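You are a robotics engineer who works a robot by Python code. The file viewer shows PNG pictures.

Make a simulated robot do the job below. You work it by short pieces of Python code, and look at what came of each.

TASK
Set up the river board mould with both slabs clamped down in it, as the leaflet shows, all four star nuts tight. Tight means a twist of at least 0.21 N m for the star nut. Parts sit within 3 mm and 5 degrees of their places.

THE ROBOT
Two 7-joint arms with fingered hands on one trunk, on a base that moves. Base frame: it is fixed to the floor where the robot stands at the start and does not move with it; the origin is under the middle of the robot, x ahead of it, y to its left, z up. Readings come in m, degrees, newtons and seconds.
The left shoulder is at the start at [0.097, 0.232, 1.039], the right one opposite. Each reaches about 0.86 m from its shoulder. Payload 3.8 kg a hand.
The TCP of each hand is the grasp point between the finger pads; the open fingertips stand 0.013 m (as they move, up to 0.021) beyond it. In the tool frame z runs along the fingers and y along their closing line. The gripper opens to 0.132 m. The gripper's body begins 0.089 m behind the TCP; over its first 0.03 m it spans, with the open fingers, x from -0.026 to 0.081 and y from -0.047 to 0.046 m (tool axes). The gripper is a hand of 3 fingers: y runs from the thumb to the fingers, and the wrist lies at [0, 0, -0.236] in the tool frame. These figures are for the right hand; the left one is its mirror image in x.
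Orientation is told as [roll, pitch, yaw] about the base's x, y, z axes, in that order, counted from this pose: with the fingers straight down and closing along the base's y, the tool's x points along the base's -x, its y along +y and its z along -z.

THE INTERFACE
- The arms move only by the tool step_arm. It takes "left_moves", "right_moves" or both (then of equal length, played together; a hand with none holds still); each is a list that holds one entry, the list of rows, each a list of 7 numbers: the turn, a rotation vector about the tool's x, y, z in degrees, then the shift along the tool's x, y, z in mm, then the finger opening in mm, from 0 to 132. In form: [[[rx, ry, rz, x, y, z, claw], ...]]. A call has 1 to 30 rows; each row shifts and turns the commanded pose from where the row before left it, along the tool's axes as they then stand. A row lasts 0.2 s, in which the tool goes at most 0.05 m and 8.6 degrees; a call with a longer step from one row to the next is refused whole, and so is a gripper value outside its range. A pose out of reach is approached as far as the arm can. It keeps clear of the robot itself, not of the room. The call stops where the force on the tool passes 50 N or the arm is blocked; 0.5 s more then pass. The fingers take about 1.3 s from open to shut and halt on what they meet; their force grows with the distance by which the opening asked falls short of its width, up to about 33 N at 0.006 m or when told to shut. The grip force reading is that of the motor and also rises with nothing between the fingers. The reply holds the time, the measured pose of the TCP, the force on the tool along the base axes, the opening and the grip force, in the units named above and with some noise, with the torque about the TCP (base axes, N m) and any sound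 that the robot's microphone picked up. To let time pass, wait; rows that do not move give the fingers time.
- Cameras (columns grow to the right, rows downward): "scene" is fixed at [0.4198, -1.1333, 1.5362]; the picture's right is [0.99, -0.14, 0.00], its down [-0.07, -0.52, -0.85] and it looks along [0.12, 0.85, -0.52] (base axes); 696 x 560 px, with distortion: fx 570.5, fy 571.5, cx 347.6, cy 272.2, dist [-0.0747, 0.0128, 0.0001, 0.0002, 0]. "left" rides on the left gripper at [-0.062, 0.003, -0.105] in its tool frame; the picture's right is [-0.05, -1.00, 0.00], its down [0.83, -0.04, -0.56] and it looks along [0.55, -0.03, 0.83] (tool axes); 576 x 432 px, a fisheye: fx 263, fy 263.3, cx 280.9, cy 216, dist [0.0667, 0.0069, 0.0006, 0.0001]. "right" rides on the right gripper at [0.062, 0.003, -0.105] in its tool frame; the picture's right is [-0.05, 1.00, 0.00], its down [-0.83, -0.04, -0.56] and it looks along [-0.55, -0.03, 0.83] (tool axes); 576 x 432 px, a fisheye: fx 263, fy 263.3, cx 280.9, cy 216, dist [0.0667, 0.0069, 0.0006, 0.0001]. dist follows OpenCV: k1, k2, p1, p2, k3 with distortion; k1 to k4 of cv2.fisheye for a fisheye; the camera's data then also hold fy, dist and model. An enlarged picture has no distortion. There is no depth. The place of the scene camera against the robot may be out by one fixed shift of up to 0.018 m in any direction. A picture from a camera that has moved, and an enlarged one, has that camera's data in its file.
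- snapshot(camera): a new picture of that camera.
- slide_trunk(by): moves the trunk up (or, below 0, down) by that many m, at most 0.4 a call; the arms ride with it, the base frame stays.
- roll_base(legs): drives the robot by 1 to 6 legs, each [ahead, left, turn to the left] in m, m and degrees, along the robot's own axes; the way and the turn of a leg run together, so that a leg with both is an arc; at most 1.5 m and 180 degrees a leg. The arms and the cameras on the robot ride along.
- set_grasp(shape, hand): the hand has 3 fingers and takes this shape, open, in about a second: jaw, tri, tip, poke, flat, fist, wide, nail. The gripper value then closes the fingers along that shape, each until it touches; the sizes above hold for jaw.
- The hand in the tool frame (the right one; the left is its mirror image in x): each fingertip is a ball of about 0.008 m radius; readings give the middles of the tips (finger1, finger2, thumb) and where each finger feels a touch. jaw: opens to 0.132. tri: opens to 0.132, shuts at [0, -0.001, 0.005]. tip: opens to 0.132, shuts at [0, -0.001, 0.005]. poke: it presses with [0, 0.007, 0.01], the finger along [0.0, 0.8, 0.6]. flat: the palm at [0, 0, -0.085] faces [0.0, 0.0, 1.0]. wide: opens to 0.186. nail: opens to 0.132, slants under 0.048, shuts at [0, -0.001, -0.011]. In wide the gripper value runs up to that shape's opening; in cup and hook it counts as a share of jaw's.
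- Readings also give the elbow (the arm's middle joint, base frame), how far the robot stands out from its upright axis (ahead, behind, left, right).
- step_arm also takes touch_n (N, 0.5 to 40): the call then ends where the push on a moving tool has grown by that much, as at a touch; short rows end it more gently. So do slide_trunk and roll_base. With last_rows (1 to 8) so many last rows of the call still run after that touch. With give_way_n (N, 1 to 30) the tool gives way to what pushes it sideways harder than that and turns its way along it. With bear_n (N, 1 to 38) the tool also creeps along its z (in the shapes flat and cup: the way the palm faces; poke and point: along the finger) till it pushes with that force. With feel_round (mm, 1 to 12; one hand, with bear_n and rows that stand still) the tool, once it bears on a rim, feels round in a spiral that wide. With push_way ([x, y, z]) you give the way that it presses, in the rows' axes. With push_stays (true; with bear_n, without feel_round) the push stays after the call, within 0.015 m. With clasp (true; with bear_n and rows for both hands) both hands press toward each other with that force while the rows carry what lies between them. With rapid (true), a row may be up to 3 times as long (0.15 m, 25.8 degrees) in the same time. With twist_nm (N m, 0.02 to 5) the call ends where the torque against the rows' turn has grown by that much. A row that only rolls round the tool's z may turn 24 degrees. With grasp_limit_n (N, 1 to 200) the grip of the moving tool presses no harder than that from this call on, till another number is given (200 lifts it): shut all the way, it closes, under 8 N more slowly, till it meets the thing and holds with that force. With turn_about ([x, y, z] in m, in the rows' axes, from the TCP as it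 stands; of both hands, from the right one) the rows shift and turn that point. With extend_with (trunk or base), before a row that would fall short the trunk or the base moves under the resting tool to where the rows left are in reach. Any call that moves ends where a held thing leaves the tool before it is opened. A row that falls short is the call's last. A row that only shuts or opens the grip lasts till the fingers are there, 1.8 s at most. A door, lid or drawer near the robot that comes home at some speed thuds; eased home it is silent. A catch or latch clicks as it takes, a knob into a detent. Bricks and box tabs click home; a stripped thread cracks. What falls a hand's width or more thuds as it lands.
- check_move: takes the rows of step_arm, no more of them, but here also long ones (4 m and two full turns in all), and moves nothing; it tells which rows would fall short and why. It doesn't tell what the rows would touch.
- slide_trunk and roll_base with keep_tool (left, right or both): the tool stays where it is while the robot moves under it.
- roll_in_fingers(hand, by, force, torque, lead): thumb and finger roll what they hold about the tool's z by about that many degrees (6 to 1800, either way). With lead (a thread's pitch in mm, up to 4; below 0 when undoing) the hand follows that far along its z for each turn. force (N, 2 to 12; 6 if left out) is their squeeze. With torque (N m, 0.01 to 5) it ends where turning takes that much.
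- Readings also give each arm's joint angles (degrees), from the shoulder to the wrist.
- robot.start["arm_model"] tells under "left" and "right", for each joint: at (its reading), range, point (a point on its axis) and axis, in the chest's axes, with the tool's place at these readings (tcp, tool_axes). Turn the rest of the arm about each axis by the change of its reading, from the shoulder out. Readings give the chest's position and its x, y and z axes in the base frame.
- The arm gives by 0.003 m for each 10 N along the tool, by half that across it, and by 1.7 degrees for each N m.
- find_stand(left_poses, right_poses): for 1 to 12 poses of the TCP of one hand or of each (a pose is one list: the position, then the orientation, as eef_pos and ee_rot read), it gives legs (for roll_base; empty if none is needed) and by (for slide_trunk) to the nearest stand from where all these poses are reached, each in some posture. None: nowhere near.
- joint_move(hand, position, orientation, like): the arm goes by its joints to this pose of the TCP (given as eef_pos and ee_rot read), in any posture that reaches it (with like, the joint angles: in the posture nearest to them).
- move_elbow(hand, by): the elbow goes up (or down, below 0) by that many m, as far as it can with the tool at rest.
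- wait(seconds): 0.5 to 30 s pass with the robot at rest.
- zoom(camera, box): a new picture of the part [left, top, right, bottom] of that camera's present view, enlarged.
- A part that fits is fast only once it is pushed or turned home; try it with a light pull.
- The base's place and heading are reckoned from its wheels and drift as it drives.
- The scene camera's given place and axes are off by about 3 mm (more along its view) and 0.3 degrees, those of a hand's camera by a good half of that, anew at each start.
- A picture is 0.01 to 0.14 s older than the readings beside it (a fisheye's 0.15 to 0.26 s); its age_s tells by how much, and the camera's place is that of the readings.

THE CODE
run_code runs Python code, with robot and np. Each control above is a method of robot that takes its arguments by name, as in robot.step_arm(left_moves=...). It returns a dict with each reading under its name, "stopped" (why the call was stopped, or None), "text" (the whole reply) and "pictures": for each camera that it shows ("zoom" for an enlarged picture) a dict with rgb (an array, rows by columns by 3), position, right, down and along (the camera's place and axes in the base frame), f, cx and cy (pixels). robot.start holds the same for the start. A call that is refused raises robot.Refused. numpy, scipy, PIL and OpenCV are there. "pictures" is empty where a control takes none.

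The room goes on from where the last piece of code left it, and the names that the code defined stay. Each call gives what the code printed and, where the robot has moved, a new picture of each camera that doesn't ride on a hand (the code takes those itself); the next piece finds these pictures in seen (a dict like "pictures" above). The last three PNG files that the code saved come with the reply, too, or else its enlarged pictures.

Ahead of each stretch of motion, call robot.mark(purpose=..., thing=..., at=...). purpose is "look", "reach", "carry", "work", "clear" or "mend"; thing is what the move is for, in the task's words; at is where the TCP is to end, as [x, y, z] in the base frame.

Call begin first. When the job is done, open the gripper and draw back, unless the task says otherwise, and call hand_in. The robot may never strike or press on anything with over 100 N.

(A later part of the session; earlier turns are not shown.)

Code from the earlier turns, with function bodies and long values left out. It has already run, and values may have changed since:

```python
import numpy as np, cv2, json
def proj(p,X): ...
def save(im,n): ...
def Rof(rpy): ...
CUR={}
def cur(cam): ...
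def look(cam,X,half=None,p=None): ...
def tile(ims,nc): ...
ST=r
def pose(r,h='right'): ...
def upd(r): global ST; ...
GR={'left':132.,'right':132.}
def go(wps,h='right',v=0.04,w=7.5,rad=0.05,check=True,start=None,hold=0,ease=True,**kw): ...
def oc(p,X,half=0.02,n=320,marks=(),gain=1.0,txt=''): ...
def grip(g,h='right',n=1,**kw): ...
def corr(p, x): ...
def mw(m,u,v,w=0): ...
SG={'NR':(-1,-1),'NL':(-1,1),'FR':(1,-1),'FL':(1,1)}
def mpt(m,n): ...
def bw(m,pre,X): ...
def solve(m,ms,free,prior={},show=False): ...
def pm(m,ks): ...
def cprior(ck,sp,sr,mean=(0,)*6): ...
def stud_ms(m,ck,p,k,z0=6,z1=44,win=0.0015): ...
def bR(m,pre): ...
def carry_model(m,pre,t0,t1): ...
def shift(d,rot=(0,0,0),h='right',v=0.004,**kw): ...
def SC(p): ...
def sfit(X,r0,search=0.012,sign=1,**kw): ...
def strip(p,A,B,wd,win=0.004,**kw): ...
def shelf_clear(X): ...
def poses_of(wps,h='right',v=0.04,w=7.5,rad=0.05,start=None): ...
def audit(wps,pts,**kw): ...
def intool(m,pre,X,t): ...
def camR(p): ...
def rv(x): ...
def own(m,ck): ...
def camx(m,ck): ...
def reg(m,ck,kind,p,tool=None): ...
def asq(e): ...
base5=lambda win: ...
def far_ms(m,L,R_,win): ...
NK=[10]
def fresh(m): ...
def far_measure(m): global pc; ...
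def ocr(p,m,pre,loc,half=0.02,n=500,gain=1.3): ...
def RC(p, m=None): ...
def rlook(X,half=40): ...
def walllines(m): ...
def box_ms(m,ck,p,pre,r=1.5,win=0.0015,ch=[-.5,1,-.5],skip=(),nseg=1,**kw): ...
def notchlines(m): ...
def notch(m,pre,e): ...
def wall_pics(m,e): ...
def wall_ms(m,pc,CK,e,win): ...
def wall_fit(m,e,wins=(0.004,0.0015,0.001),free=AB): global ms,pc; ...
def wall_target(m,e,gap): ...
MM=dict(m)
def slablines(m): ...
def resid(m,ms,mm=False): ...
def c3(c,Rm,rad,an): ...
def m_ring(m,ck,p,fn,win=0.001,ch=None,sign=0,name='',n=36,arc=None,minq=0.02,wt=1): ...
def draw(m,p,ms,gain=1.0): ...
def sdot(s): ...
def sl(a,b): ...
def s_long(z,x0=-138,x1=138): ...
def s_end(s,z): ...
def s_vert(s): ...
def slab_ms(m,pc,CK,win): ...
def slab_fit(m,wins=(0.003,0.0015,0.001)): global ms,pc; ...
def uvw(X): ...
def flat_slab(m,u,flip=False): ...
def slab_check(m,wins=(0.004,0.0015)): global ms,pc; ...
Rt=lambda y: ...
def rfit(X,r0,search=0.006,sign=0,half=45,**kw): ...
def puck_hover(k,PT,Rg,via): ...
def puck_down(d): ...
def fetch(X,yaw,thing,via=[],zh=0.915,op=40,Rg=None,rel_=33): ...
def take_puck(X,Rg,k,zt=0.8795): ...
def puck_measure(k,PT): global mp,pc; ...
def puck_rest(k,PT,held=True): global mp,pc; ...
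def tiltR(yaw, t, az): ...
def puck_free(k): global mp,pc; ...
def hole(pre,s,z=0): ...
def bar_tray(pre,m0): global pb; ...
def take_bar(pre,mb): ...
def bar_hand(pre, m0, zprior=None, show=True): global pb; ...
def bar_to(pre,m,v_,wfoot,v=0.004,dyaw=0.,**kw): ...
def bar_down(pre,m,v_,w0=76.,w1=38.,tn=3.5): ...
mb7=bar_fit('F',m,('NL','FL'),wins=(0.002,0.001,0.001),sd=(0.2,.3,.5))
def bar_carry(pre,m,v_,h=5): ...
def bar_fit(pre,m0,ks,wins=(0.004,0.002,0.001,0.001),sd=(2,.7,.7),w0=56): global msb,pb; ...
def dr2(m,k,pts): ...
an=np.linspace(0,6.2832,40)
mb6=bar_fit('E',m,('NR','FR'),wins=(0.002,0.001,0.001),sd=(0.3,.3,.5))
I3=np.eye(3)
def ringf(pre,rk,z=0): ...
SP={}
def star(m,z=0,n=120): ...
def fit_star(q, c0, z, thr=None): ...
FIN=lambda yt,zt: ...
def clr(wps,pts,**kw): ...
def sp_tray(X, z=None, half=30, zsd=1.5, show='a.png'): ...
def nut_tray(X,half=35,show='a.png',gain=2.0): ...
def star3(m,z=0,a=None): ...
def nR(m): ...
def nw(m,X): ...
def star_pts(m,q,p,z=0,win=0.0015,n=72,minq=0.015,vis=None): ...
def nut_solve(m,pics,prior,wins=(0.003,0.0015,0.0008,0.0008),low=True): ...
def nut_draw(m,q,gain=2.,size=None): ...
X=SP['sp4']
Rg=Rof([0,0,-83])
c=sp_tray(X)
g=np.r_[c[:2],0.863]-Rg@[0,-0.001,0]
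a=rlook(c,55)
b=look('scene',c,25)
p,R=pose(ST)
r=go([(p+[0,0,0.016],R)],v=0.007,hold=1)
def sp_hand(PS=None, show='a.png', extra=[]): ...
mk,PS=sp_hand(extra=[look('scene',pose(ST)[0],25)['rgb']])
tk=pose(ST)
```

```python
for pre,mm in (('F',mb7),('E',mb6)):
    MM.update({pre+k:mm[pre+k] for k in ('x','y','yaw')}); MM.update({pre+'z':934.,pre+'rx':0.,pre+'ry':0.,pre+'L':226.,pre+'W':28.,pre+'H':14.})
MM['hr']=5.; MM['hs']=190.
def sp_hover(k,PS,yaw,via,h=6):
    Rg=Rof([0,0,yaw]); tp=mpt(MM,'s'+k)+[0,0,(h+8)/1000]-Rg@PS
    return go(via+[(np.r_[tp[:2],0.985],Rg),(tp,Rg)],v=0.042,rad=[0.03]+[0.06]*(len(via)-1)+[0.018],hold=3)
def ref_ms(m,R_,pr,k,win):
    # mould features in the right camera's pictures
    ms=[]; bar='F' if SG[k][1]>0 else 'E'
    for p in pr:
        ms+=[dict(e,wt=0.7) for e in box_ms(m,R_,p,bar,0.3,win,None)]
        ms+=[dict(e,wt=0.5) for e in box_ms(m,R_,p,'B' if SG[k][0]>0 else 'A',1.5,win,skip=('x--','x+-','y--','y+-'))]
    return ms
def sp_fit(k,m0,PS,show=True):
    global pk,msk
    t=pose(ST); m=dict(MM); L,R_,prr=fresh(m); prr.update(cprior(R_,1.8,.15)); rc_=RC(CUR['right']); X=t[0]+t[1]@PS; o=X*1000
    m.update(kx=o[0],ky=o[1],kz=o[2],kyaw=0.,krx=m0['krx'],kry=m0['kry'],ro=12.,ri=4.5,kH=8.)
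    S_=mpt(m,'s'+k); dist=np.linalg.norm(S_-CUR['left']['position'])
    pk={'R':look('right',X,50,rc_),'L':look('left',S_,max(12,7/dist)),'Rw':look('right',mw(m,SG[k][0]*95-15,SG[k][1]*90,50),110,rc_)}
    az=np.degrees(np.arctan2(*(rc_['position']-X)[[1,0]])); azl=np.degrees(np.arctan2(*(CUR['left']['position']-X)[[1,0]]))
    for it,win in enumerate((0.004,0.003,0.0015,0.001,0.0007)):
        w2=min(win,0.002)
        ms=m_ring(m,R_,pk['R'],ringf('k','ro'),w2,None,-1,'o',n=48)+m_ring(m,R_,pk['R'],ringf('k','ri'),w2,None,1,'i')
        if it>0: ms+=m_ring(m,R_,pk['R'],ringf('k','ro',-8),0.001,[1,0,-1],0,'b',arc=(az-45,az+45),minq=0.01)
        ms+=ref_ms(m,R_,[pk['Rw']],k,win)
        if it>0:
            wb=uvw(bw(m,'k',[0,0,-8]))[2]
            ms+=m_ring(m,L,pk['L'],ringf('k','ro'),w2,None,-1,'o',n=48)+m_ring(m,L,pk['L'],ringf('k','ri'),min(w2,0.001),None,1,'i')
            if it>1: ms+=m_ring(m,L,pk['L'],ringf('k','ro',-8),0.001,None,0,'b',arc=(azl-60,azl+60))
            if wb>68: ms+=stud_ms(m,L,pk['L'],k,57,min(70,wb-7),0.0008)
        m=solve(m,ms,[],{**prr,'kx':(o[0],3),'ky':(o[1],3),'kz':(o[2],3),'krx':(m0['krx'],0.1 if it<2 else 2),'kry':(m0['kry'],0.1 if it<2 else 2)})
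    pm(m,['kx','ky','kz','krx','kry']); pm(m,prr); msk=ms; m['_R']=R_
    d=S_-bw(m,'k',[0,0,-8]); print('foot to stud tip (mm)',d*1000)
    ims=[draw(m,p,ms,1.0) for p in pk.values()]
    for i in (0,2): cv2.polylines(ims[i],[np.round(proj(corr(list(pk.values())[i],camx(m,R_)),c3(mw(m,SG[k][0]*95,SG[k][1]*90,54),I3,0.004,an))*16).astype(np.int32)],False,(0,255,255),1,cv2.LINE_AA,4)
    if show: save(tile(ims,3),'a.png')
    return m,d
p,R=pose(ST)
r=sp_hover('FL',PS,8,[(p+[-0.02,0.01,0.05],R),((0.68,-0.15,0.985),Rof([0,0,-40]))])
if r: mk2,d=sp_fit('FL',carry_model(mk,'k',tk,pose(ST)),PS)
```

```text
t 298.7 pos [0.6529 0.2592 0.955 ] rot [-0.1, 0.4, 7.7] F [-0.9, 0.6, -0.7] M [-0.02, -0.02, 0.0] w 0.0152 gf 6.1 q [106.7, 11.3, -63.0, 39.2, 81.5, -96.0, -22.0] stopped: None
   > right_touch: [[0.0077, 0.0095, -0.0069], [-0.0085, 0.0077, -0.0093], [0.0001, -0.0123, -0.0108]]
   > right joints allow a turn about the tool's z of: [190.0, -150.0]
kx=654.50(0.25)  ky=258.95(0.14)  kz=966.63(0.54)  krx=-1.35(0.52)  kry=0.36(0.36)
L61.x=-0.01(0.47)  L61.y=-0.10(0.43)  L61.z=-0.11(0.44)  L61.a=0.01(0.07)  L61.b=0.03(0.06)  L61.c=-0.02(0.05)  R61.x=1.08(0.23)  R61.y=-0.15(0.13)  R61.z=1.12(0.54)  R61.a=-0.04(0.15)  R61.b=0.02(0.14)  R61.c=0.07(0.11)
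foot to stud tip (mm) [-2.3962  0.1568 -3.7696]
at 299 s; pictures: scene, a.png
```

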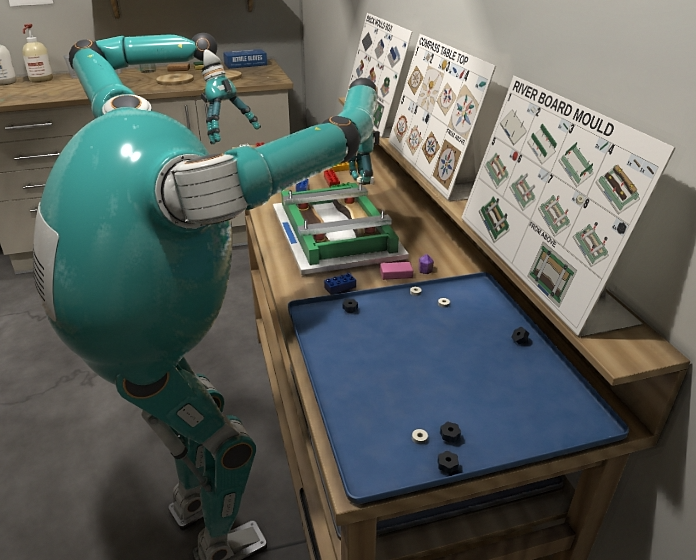

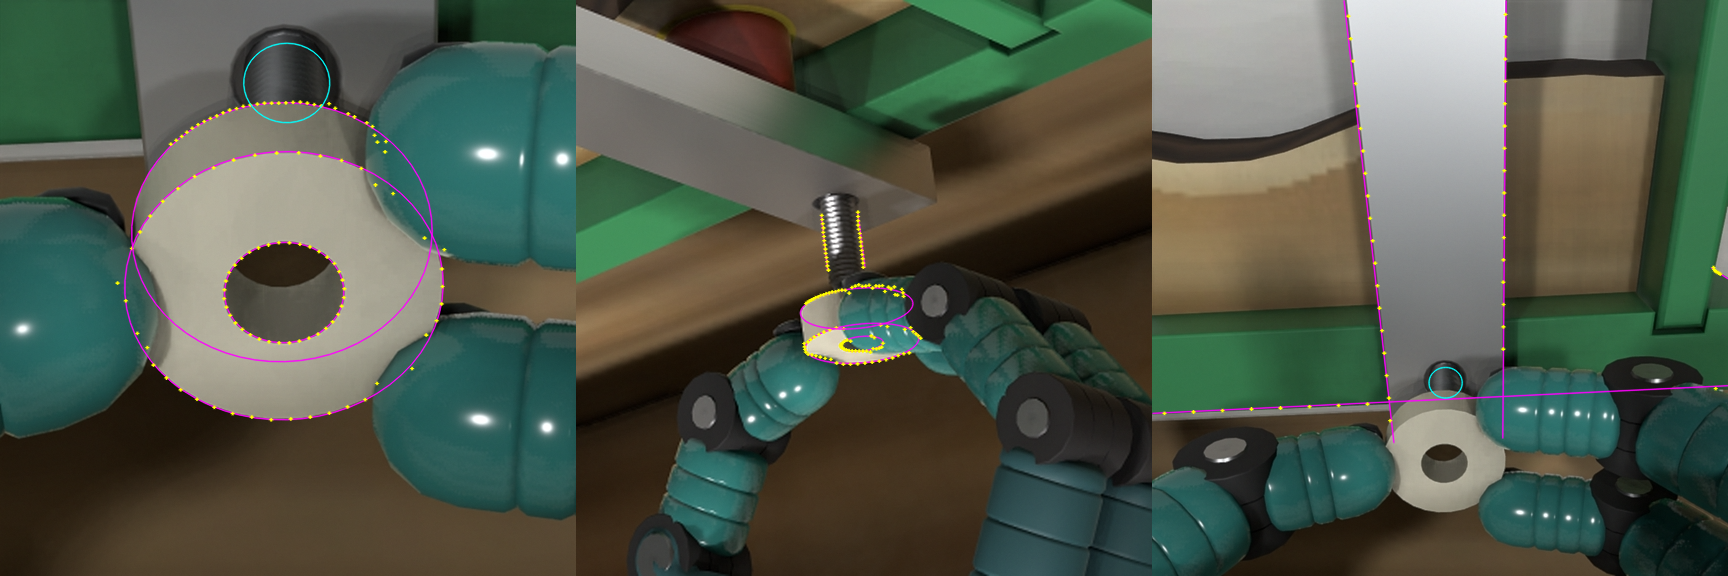

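```python
def sp_centre(k,mk,d,PS,tol=0.0008):
    for i in range(2):
        if np.hypot(d[0],d[1])<tol: break
        p,R=pose(ST); r=go([(p+[d[0],d[1],min(0,d[2]+0.0022)],R)],v=0.003,hold=2); mk,d=sp_fit(k,mk,PS)
    return mk,d
def sp_down(d,tn=2.5):
    p,R=pose(ST); z=d[2]-0.02085
    r=go([(p+[d[0],d[1],d[2]+0.001],R),(p+[d[0],d[1],d[2]-0.004],R),(p+[d[0],d[1],z+0.0012],R)],v=0.003,rad=0.0005,touch_n=tn,hold=1)
    print('sank',(p[2]-pose(ST)[0][2])*1000,'of',-z*1000); return r,(p[2]-pose(ST)[0][2])+z
mk2,d=sp_centre('FL',mk2,d,PS)
if np.hypot(d[0],d[1])<0.0008:
    r,left=sp_down(d)
    cur('left'); cur('right'); save(tile([look('left',mw(MM,95,90,62),20)['rgb'],rlook(pose(ST)[0],60)['rgb']],2),'b.png')
```

```text
t 299.4 pos [0.6505 0.2589 0.9549] rot [-0.2, 0.3, 7.7] F [-0.2, -0.2, 0.1] M [0.01, 0.0, 0.01] w 0.0152 gf 5.9 q [106.3, 11.8, -63.0, 40.8, 81.4, -96.1, -21.0] stopped: None
   > right_touch: [[0.0077, 0.0093, -0.0075], [-0.0084, 0.0083, -0.009], [0.0, -0.0115, -0.0113]]
   > right joints allow a turn about the tool's z of: [190.0, -150.0]
kx=652.22(0.25)  ky=258.45(0.13)  kz=965.40(0.53)  krx=-1.41(0.53)  kry=0.21(0.35)
L62.x=-0.04(0.47)  L62.y=-0.08(0.43)  L62.z=-0.09(0.44)  L62.a=0.01(0.07)  L62.b=0.03(0.06)  L62.c=-0.02(0.05)  R62.x=1.25(0.24)  R62.y=-0.37(0.12)  R62.z=-0.05(0.53)  R62.a=-0.03(0.15)  R62.b=0.01(0.14)  R62.c=0.02(0.11)
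foot to stud tip (mm) [-0.1357  0.6661 -2.5358]
t 301.6 pos [0.6509 0.2598 0.9334] rot [-0.1, 0.4, 7.9] F [0.7, -0.3, 0.3] M [-0.02, 0.01, -0.02] w 0.0153 gf 6.2 q [104.3, 11.2, -63.4, 41.0, 80.3, -94.4, -20.9] stopped: None
   > right_touch: [[0.0076, 0.0081, -0.008], [-0.0086, 0.0096, -0.0072], [0.0002, -0.0125, -0.0101]]
   > right joints allow a turn about the tool's z of: [190.0, -150.0]
sank 21.499999999999964 of 23.38579287405159
at 302 s; pictures: scene, a.png, b.png
```

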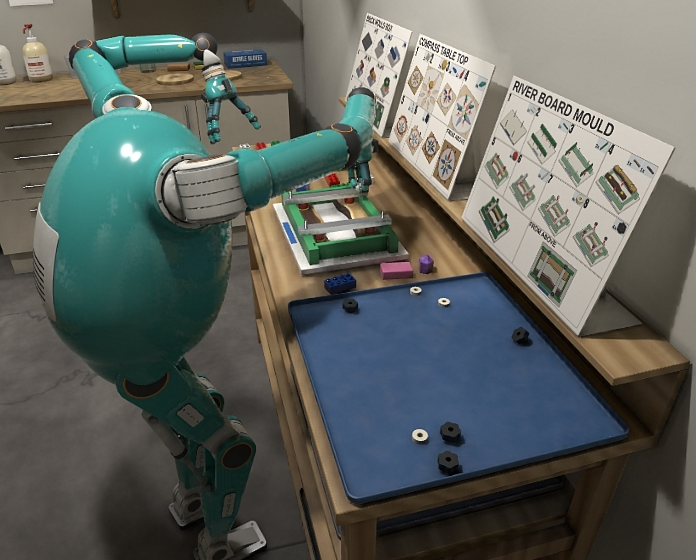

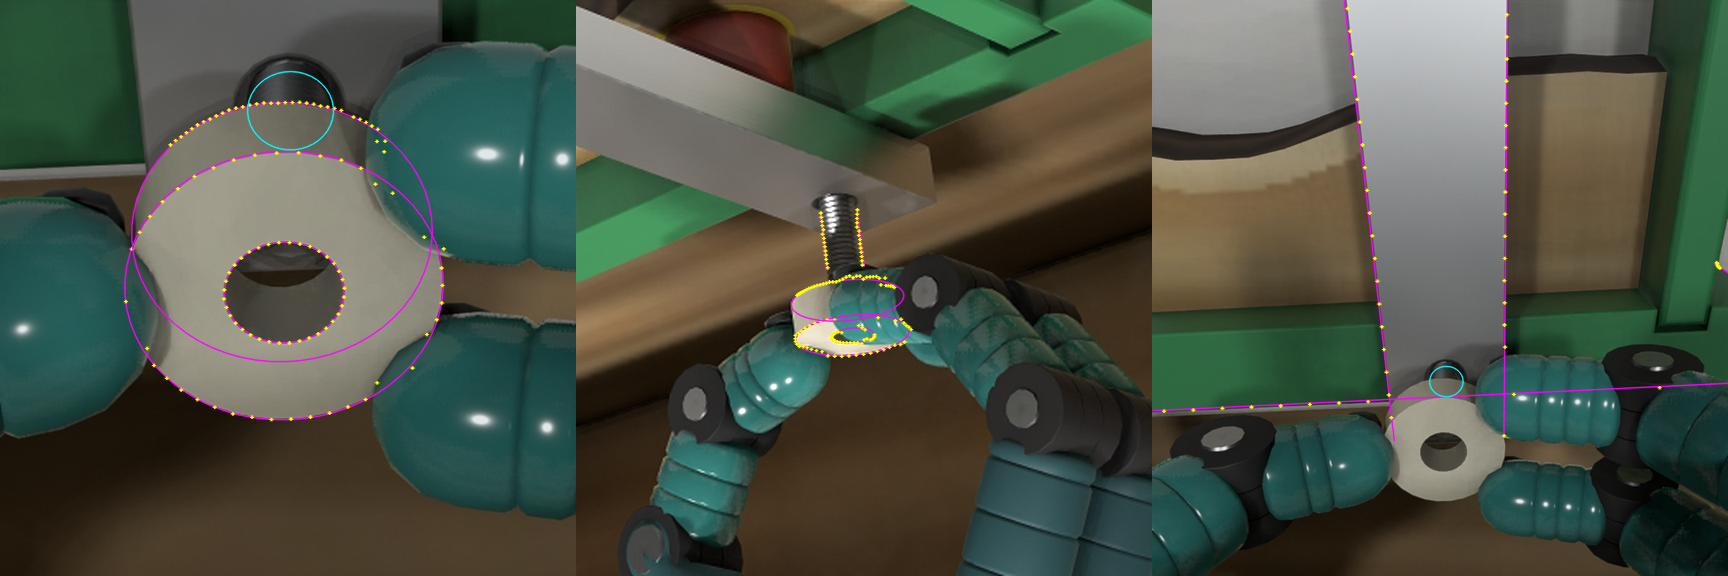

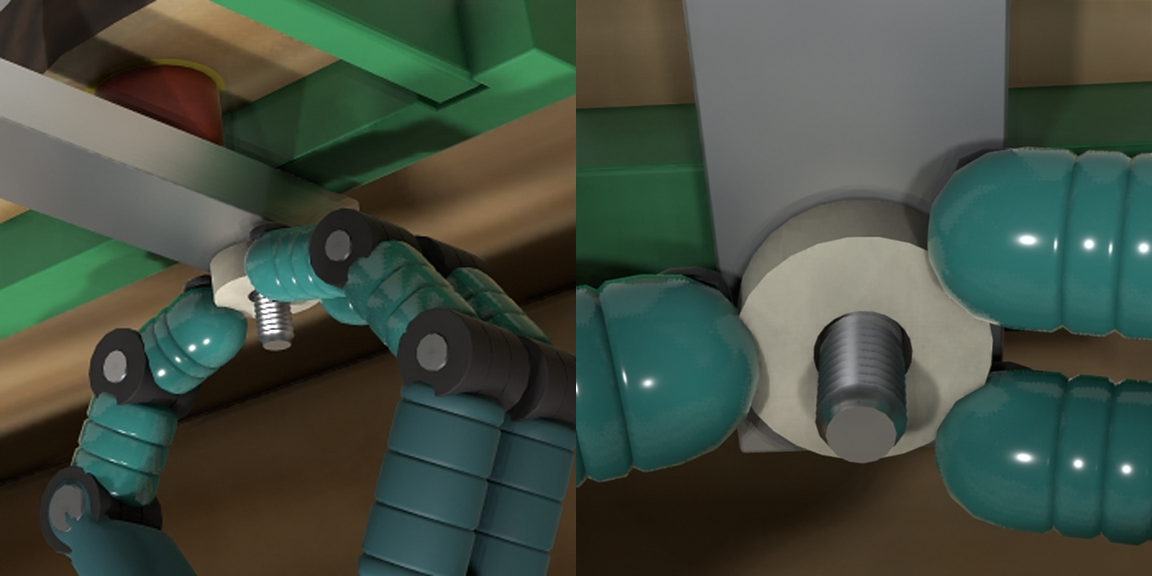

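```python
def sp_fetch(X,yaw,via):
    p,R=pose(ST); robot.mark(purpose='clear',thing='white spacer',at=[float(p[0]),float(p[1]),0.98]); grip(32); p,R=pose(ST)
    Rg=Rof([0,0,yaw]); robot.mark(purpose='reach',thing='white spacer',at=[float(X[0]),float(X[1]),0.862])
    r=go([((p[0],p[1],0.98),R,32)]+[(a,b,32) for a,b in via]+[((X[0],X[1],0.93),Rg,32),((X[0],X[1],0.888),Rg,32)],v=0.045,rad=[0.018]+[0.07]*len(via)+[0.025],hold=2)
    return Rg,sp_tray(X,half=38)
def sp_take(c,Rg,k):
    g=np.r_[c[:2],c[2]-0.009]-Rg@[0,-0.0005,0]
    r=go([(g+[0,0,0.012],Rg,32),(g+[0,0,-0.005],Rg,32)],v=0.006,rad=0.004,touch_n=2.5)
    assert pose(ST)[0][2]<g[2]+0.0035,'stopped high'
    r=grip(0,n=2,grasp_limit_n=6,bear_n=3)
    robot.mark(purpose='carry',thing='white spacer',at=[float(x) for x in mw(MM,SG[k][0]*95,SG[k][1]*90,53)])
    mk,PS=sp_hand(); assert abs(PS[0])<0.003 and abs(PS[1])<0.003 and PS[2]<-0.008
    return mk,PS,pose(ST)
Rg,c=sp_fetch(SP['sp2'],8,[((0.68,0.0,0.98),Rof([0,0,8]))])
cur('left'); save(look('left',mw(MM,95,90,62),20)['rgb'],'b.png')
```

```text
t 303.0 pos [0.6508 0.2599 0.9334] rot [-0.1, 0.4, 7.9] F [0.6, -0.5, 0.2] M [0.03, 0.02, 0.01] w 0.0317 gf 0.1 q [104.3, 11.3, -63.4, 41.1, 80.3, -94.4, -20.9] stopped: None
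   > right joints allow a turn about the tool's z of: [190.0, -150.0]
   tips [[0.0126, 0.0246, -0.0111], [-0.0118, 0.0239, -0.0111], [0.0003, -0.0255, -0.0125]]
t 306.4 pos [ 0.7558 -0.198   0.8906] rot [0.0, 0.0, 7.8] F [-0.4, 0.8, -0.5] M [0.0, -0.01, -0.05] w 0.0321 gf 0.0 q [65.7, 84.0, -53.0, 99.5, 90.1, -84.0, -39.7] stopped: None
   > right joints allow a turn about the tool's z of: [210.0, -130.0]
kx=753.02(0.19)  ky=-199.60(0.05)  kz=871.67(0.41)
at 306 s; pictures: scene, a.png, b.png
```

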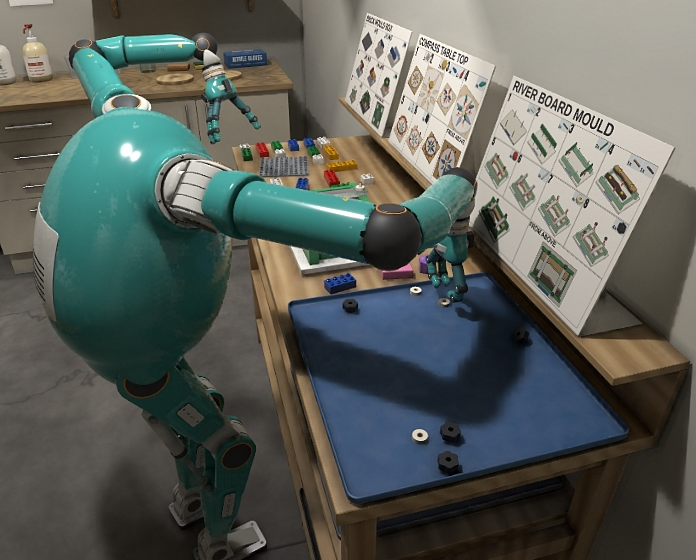

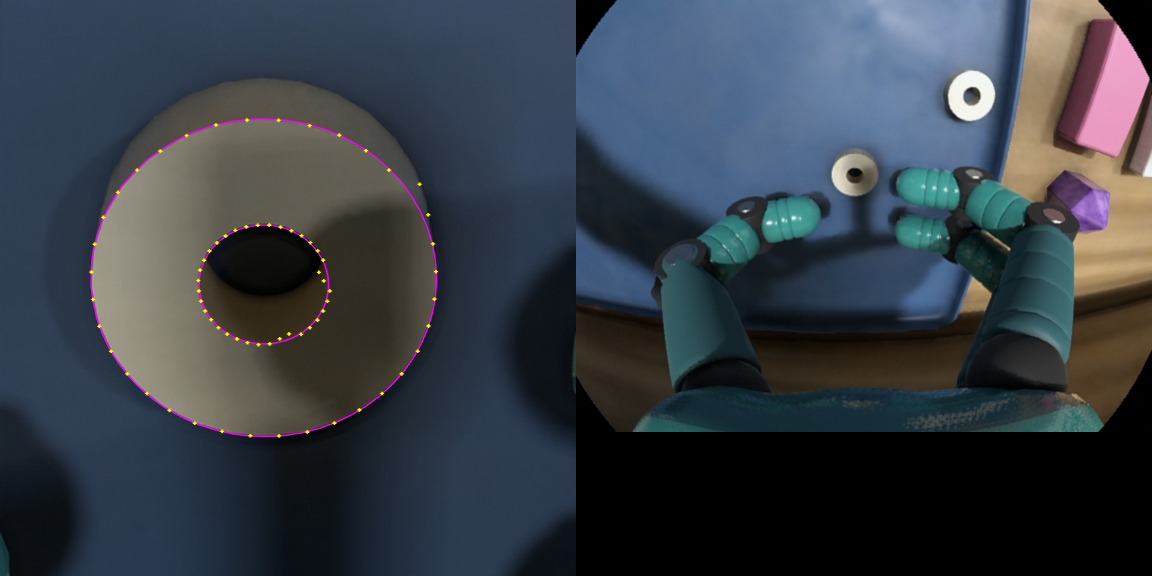

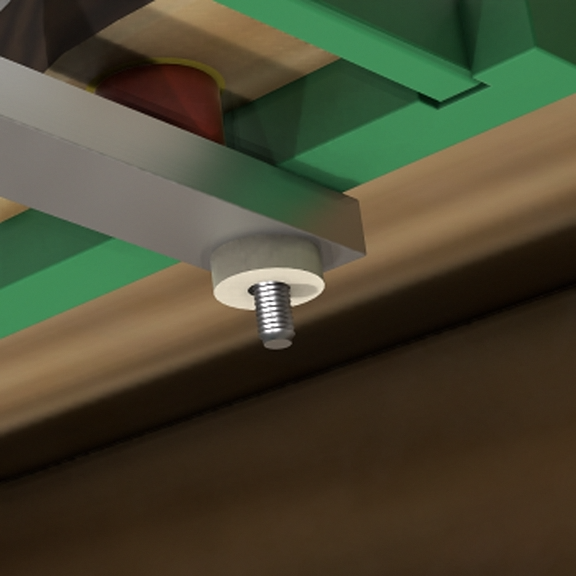

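```python
q=rlook(SP['sp1'],55); save(tile([oc(q,SP['sp1']*[1,1,0]+[0,0,z],0.04,560,[SP['sp1']*[1,1,0]+[0,0,z]],1.5,'z=%.4f'%z) for z in(0.8635,0.873)],2),'c.png')
mk,PS,tk=sp_take(c,Rg,'FR')
p,R=pose(ST)
r=sp_hover('FR',PS,8,[(p+[-0.008,0.003,0.06],R),((0.715,-0.08,0.985),R)],h=5)
if r: mk2,d=sp_fit('FR',carry_model(mk,'k',tk,pose(ST)),PS)
```

```text
t 308.4 pos [ 0.75   -0.198   0.8611] rot [-0.1, 0.0, 8.3] F [0.5, 0.2, 2.4] M [0.0, -0.02, 0.0] w 0.0317 gf 0.0 q [62.9, 82.6, -53.9, 99.6, 87.7, -80.9, -39.5] stopped: stopped in row 7 (right hand): the force on the tool changed by as much as was asked; the commanded pose now lies on the row's line, as far along as the tool got
   > right_touch: [[0.0125, 0.0194, -0.0032], [-0.0112, 0.0184, -0.0026], [-0.0006, -0.026, -0.0034]]
   > right joints allow a turn about the tool's z of: [210.0, -130.0]
   > stopped in row 7 (right hand): the force on the tool changed by as much as was asked; the commanded pose now lies on the row's line, as far along as the tool got
t 309.9 pos [ 0.7512 -0.1991  0.861 ] rot [-0.1, 0.0, 8.3] F [0.7, 0.0, 2.8] M [0.0, -0.03, 0.0] w 0.0155 gf 5.3 q [62.8, 82.7, -53.8, 99.7, 87.7, -80.8, -39.5] stopped: None
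   > right_touch: [[0.0081, 0.0103, -0.0059], [-0.0072, 0.0094, -0.0079], [0.0, -0.0121, -0.0119]]
   > right joints allow a turn about the tool's z of: [210.0, -130.0]
   tips [[0.0109, 0.0142, -0.0113], [-0.012, 0.015, -0.011], [-0.0002, -0.0185, -0.0119]]
kx=751.79(0.17)  ky=-198.98(0.05)  kz=872.02(0.30)  krx=-1.23(0.85)  kry=0.02(0.53)
in tool [ -0.6004   0.0142 -11.0182] axis [-0.0034  0.0194 -0.9998]
t 312.8 pos [0.6757 0.0798 0.9562] rot [0.2, -0.2, 7.7] F [0.0, 0.6, 0.3] M [0.0, 0.0, -0.01] w 0.0151 gf 6.3 q [90.4, 45.7, -57.5, 89.4, 84.6, -100.2, -9.8] stopped: None
   > right_touch: [[0.0077, 0.0087, -0.0075], [-0.0082, 0.0095, -0.0095], [-0.0001, -0.0101, -0.0118]]
   > right joints allow a turn about the tool's z of: [180.0, -160.0]
kx=676.45(0.27)  ky=79.85(0.16)  kz=967.42(0.47)  krx=-0.32(0.56)  kry=-1.10(0.41)
L65.x=-0.00(0.46)  L65.y=-0.01(0.47)  L65.z=0.17(0.45)  L65.a=-0.05(0.06)  L65.b=-0.02(0.07)  L65.c=-0.00(0.05)  R65.x=0.34(0.29)  R65.y=-0.63(0.15)  R65.z=0.43(0.51)  R65.a=0.05(0.15)  R65.b=-0.04(0.14)  R65.c=0.05(0.13)
foot to stud tip (mm) [ 0.371   0.8404 -4.5569]
at 313 s; pictures: scene, c.png, a.png
```

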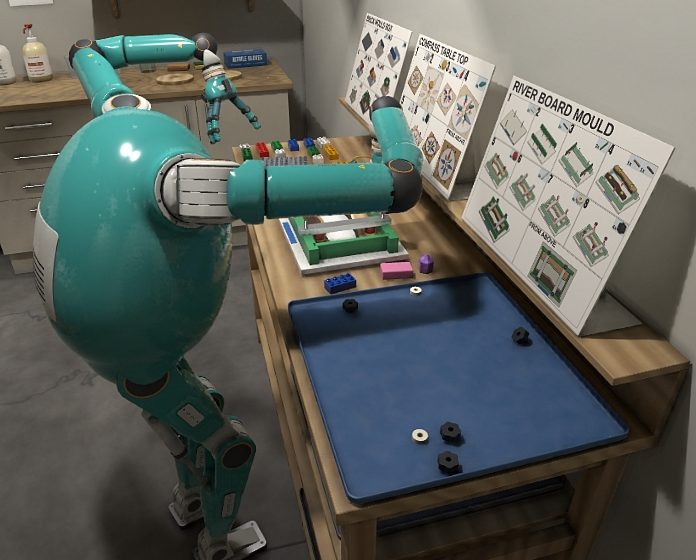

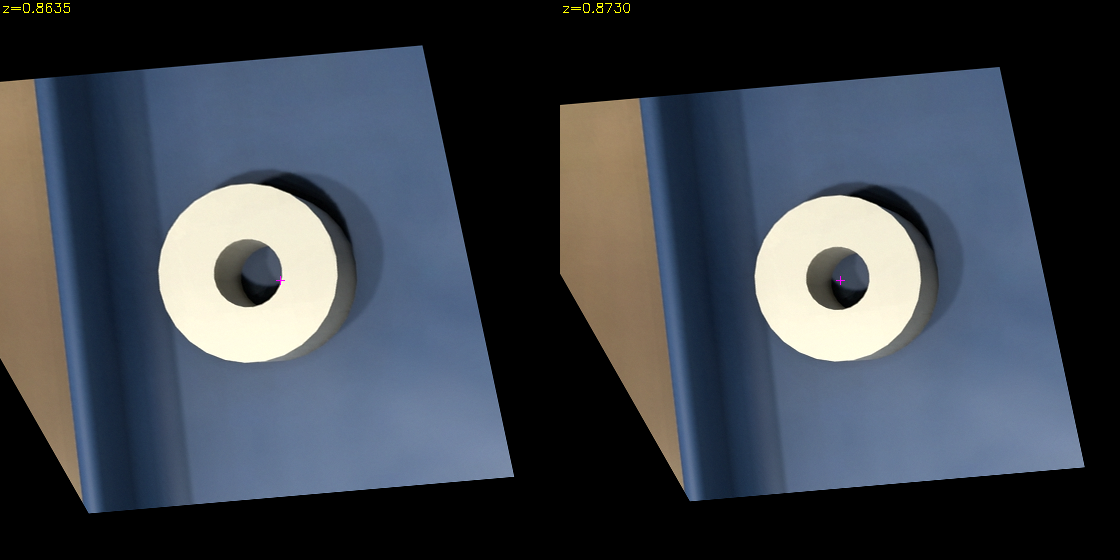

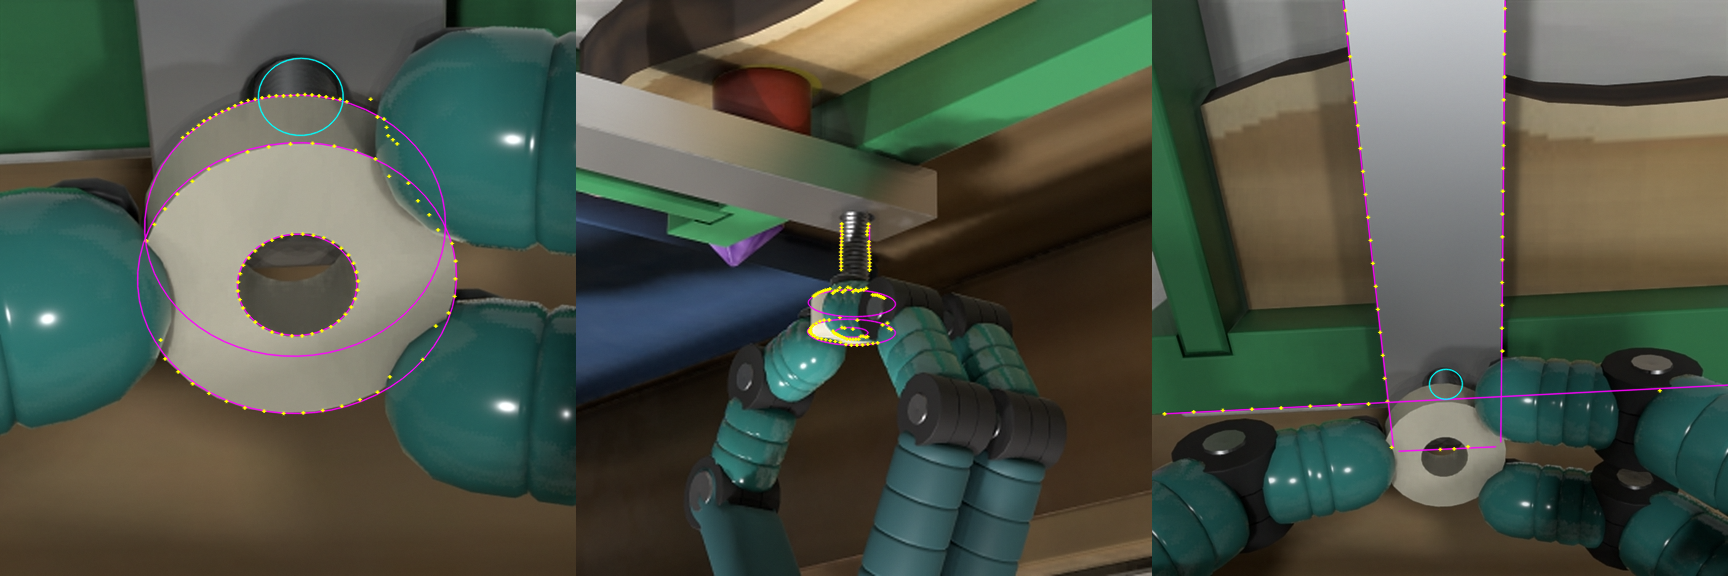

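```python
d[1]=0.0006
r,left=sp_down(d)
assert left>-0.0035
cur('right'); b1=rlook(pose(ST)[0],60)['rgb']
Rg,c=sp_fetch(SP['sp1'],-92,[((0.69,-0.04,0.98),Rof([0,0,-45]))])
cur('left'); save(tile([b1,look('left',mw(MM,95,-90,62),16)['rgb']],2),'b.png')
```

```text
t 315.2 pos [0.6769 0.0825 0.9341] rot [0.2, -0.2, 7.7] F [-1.8, 0.2, -0.4] M [0.02, 0.02, 0.01] w 0.0151 gf 6.1 q [88.7, 44.9, -58.3, 89.1, 82.9, -98.5, -10.1] stopped: stopped in row 9 (right hand): the force on the tool changed by as much as was asked; the commanded pose now lies on the row's line, as far along as the tool got
   > right_touch: [[0.0071, 0.0088, -0.0065], [-0.0079, 0.0085, -0.0079], [0.0001, -0.0115, -0.0118]]
   > right joints allow a turn about the tool's z of: [180.0, -160.0]
   > stopped in row 9 (right hand): the force on the tool changed by as much as was asked; the commanded pose now lies on the row's line, as far along as the tool got
sank 22.10000000000001 of 25.406886598447773
t 316.4 pos [0.677  0.0826 0.9342] rot [0.2, -0.2, 7.7] F [-0.3, 0.9, 0.3] M [-0.03, 0.02, 0.01] w 0.0308 gf 0.1 q [88.8, 44.8, -58.4, 89.0, 82.9, -98.5, -10.1] stopped: None
   > right joints allow a turn about the tool's z of: [180.0, -160.0]
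   tips [[0.0116, 0.0232, -0.0108], [-0.012, 0.0239, -0.0109], [0.0001, -0.0266, -0.0118]]
t 320.4 pos [ 0.7069 -0.1506  0.8876] rot [0.2, 0.0, -91.6] F [0.5, 0.1, -0.5] M [-0.01, 0.02, -0.02] w 0.0309 gf 0.0 q [67.9, 80.9, -55.1, 109.3, 87.8, -84.6, 72.8] stopped: None
   > right joints allow a turn about the tool's z of: [100.0, -240.0]
kx=704.68(0.05)  ky=-150.59(0.20)  kz=871.36(0.40)
at 320 s; pictures: scene, a.png, b.png
```

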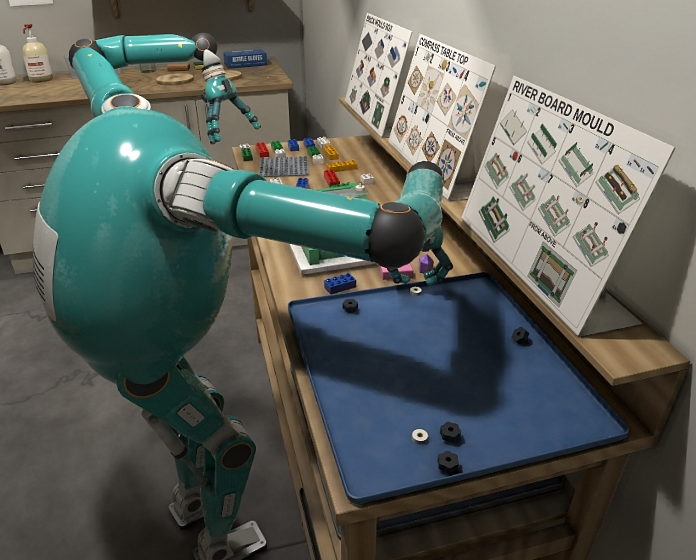

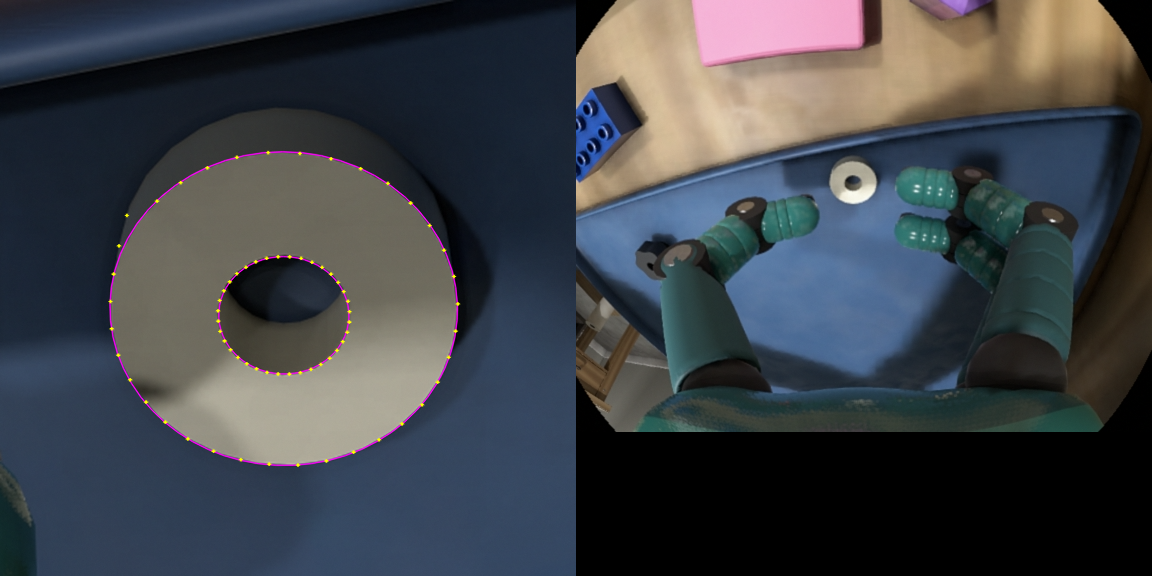

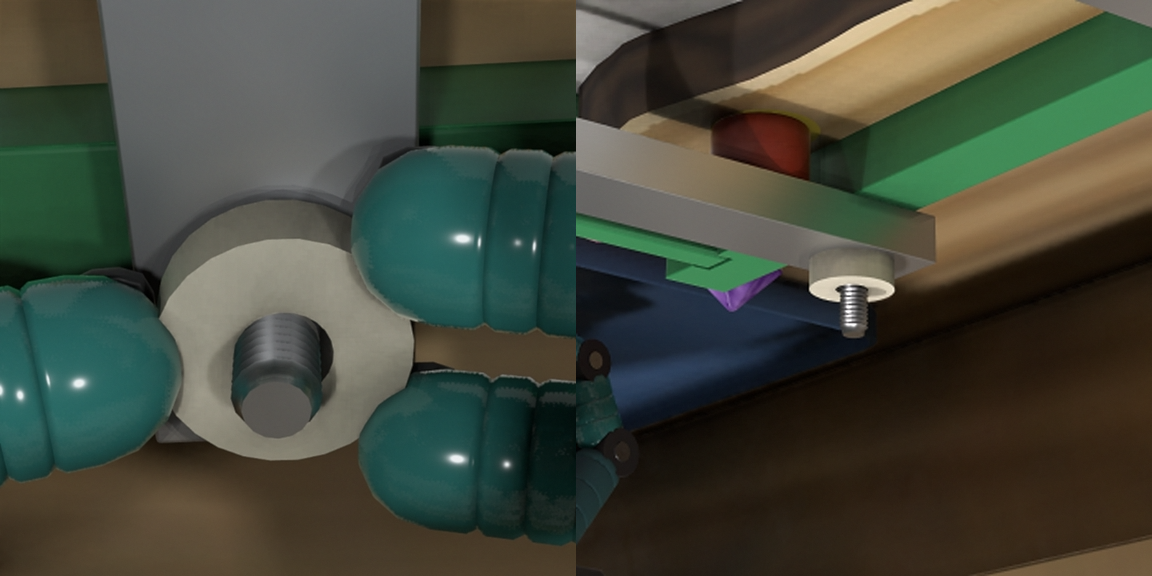

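```python
mk,PS,tk=sp_take(c,Rg,'NL')
p,R=pose(ST)
r=sp_hover('NL',PS,8,[(p+[-0.003,0.0,0.06],R),((0.64,-0.05,0.988),Rof([0,0,-62]))],h=5)
if r: mk2,d=sp_fit('NL',carry_model(mk,'k',tk,pose(ST)),PS)
```

```text
t 322.1 pos [ 0.7039 -0.1503  0.8606] rot [0.0, 0.2, -92.0] F [0.6, 0.1, 1.6] M [0.02, -0.02, 0.01] w 0.0312 gf 0.0 q [65.3, 79.6, -56.2, 109.2, 85.0, -81.9, 73.7] stopped: None
   > right_touch: [[0.0105, 0.0189, -0.0025], [-0.0129, 0.0197, -0.0033], [0.0004, -0.026, -0.0026]]
   > right joints allow a turn about the tool's z of: [100.0, -240.0]
t 323.1 pos [ 0.7039 -0.1508  0.8607] rot [0.1, 0.1, -92.2] F [0.1, 0.7, 4.0] M [0.03, -0.03, 0.0] w 0.0181 gf 2.6 q [65.3, 79.7, -56.2, 109.2, 85.1, -81.9, 73.7] stopped: None
   > right_touch: [[0.0108, 0.0145, -0.0034], [-0.0096, 0.012, -0.0055], [0.0003, -0.0143, -0.008]]
   > right joints allow a turn about the tool's z of: [100.0, -240.0]
   tips [[0.012, 0.0158, -0.0111], [-0.0121, 0.0148, -0.011], [-0.0002, -0.02, -0.0117]]
kx=705.27(0.05)  ky=-150.44(0.15)  kz=871.56(0.27)  krx=0.47(0.53)  kry=-0.32(0.81)
in tool [  0.4328   1.3701 -10.853 ] axis [-0.0067 -0.0035 -1.    ]
t 327.2 pos [0.4657 0.2324 0.955 ] rot [0.3, 0.3, 7.9] F [-0.2, -0.5, -0.1] M [-0.01, 0.04, -0.02] w 0.0149 gf 6.1 q [103.8, 16.3, -66.6, 85.5, 87.6, -96.4, 18.8] stopped: None
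   > right_touch: [[0.0067, 0.0097, -0.0058], [-0.0067, 0.0105, -0.0069], [0.0016, -0.0113, -0.0112]]
   > right joints allow a turn about the tool's z of: [150.0, -190.0]
kx=465.35(0.15)  ky=232.31(0.13)  kz=965.80(0.46)  krx=-1.25(0.48)  kry=-0.39(0.41)
L68.x=-0.04(0.41)  L68.y=-0.09(0.44)  L68.z=-0.27(0.43)  L68.a=0.03(0.07)  L68.b=0.04(0.07)  L68.c=-0.01(0.06)  R68.x=-0.02(0.16)  R68.y=-0.69(0.11)  R68.z=0.60(0.50)  R68.a=-0.03(0.14)  R68.b=-0.10(0.13)  R68.c=-0.11(0.12)
foot to stud tip (mm) [-1.5296  0.4721 -2.9373]
at 327 s; pictures: scene, a.png
```

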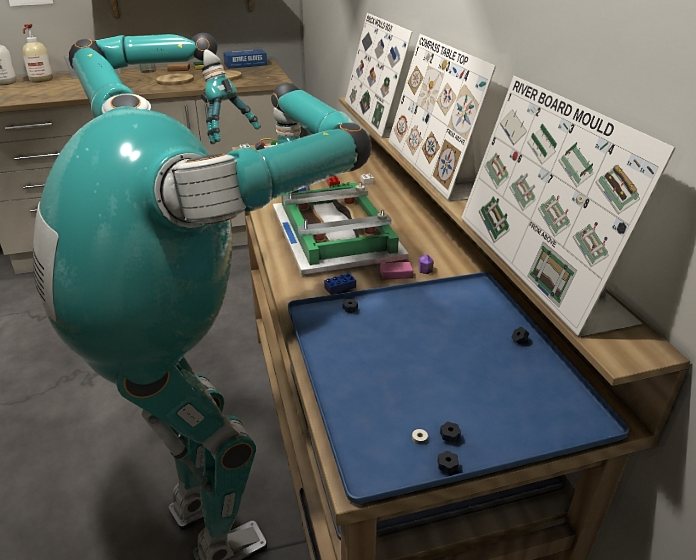

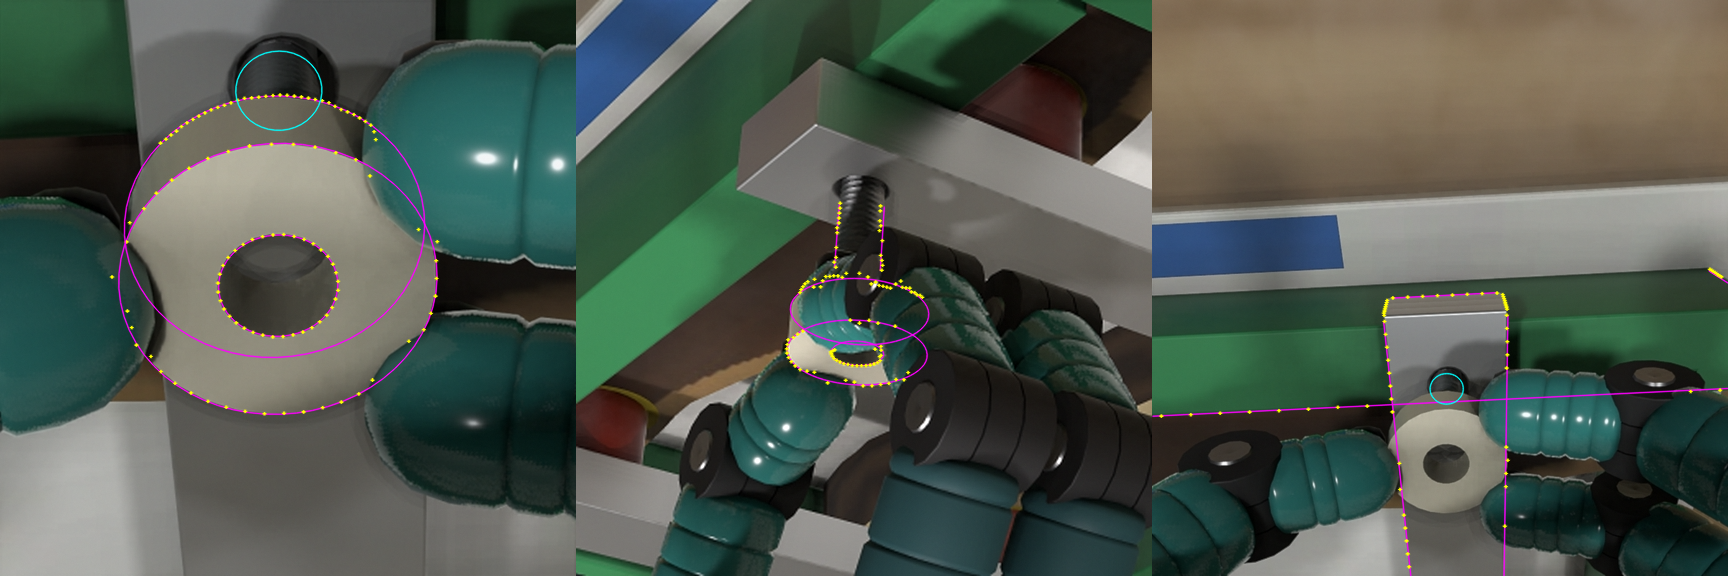

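```python
mk2,d=sp_centre('NL',mk2,d,PS)
if np.hypot(d[0],d[1])<0.0008:
    r,left=sp_down(d)
    cur('left'); cur('right'); save(tile([look('left',mw(MM,-95,90,62),30)['rgb'],rlook(pose(ST)[0],60)['rgb']],2),'b.png')
```

```text
t 327.9 pos [0.464  0.2319 0.9551] rot [0.3, 0.3, 7.9] F [0.2, -0.3, -0.5] M [0.02, -0.01, 0.01] w 0.015 gf 5.9 q [103.6, 16.4, -66.7, 85.9, 87.5, -96.3, 19.1] stopped: None
   > right_touch: [[0.0074, 0.0102, -0.0061], [-0.0079, 0.0095, -0.0061], [0.0006, -0.0109, -0.0106]]
   > right joints allow a turn about the tool's z of: [150.0, -190.0]
kx=464.54(0.16)  ky=231.40(0.13)  kz=964.92(0.47)  krx=-1.20(0.49)  kry=-0.24(0.43)
L69.x=0.05(0.41)  L69.y=-0.01(0.44)  L69.z=-0.23(0.43)  L69.a=0.03(0.07)  L69.b=0.03(0.07)  L69.c=0.00(0.06)  R69.x=0.81(0.17)  R69.y=-1.09(0.11)  R69.z=-0.44(0.50)  R69.a=-0.04(0.14)  R69.b=-0.11(0.13)  R69.c=-0.09(0.11)
foot to stud tip (mm) [-0.6971  1.3789 -2.0582]
t 328.6 pos [0.4626 0.234  0.9551] rot [0.3, 0.3, 7.9] F [-0.1, 0.3, -0.5] M [0.01, 0.03, 0.02] w 0.015 gf 5.2 q [103.7, 16.0, -66.7, 85.4, 87.4, -96.3, 19.1] stopped: None
   > right_touch: [[0.0073, 0.0104, -0.0068], [-0.0066, 0.0096, -0.0068], [0.0007, -0.0118, -0.0116]]
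   > right joints allow a turn about the tool's z of: [150.0, -190.0]
kx=463.71(0.17)  ky=232.56(0.13)  kz=965.08(0.48)  krx=-1.24(0.51)  kry=-0.35(0.42)
L70.x=-0.02(0.41)  L70.y=-0.09(0.44)  L70.z=-0.12(0.43)  L70.a=0.01(0.07)  L70.b=0.03(0.07)  L70.c=-0.01(0.06)  R70.x=1.32(0.18)  R70.y=-2.02(0.12)  R70.z=-0.19(0.52)  R70.a=0.00(0.14)  R70.b=-0.06(0.14)  R70.c=-0.07(0.13)
foot to stud tip (mm) [ 0.1144  0.2265 -2.2156]
t 330.8 pos [0.4626 0.2322 0.9329] rot [0.3, 0.3, 7.9] F [1.0, -0.2, 0.1] M [-0.05, 0.0, 0.01] w 0.015 gf 6.1 q [101.7, 15.6, -68.2, 85.8, 85.6, -94.8, 19.1] stopped: None
   > right_touch: [[0.0067, 0.0093, -0.0054], [-0.0078, 0.0099, -0.0066], [0.001, -0.0109, -0.0105]]
   > right joints allow a turn about the tool's z of: [160.0, -190.0]
sank 22.199999999999996 of 23.065628429458993
at 331 s; pictures: scene, a.png, b.png
```

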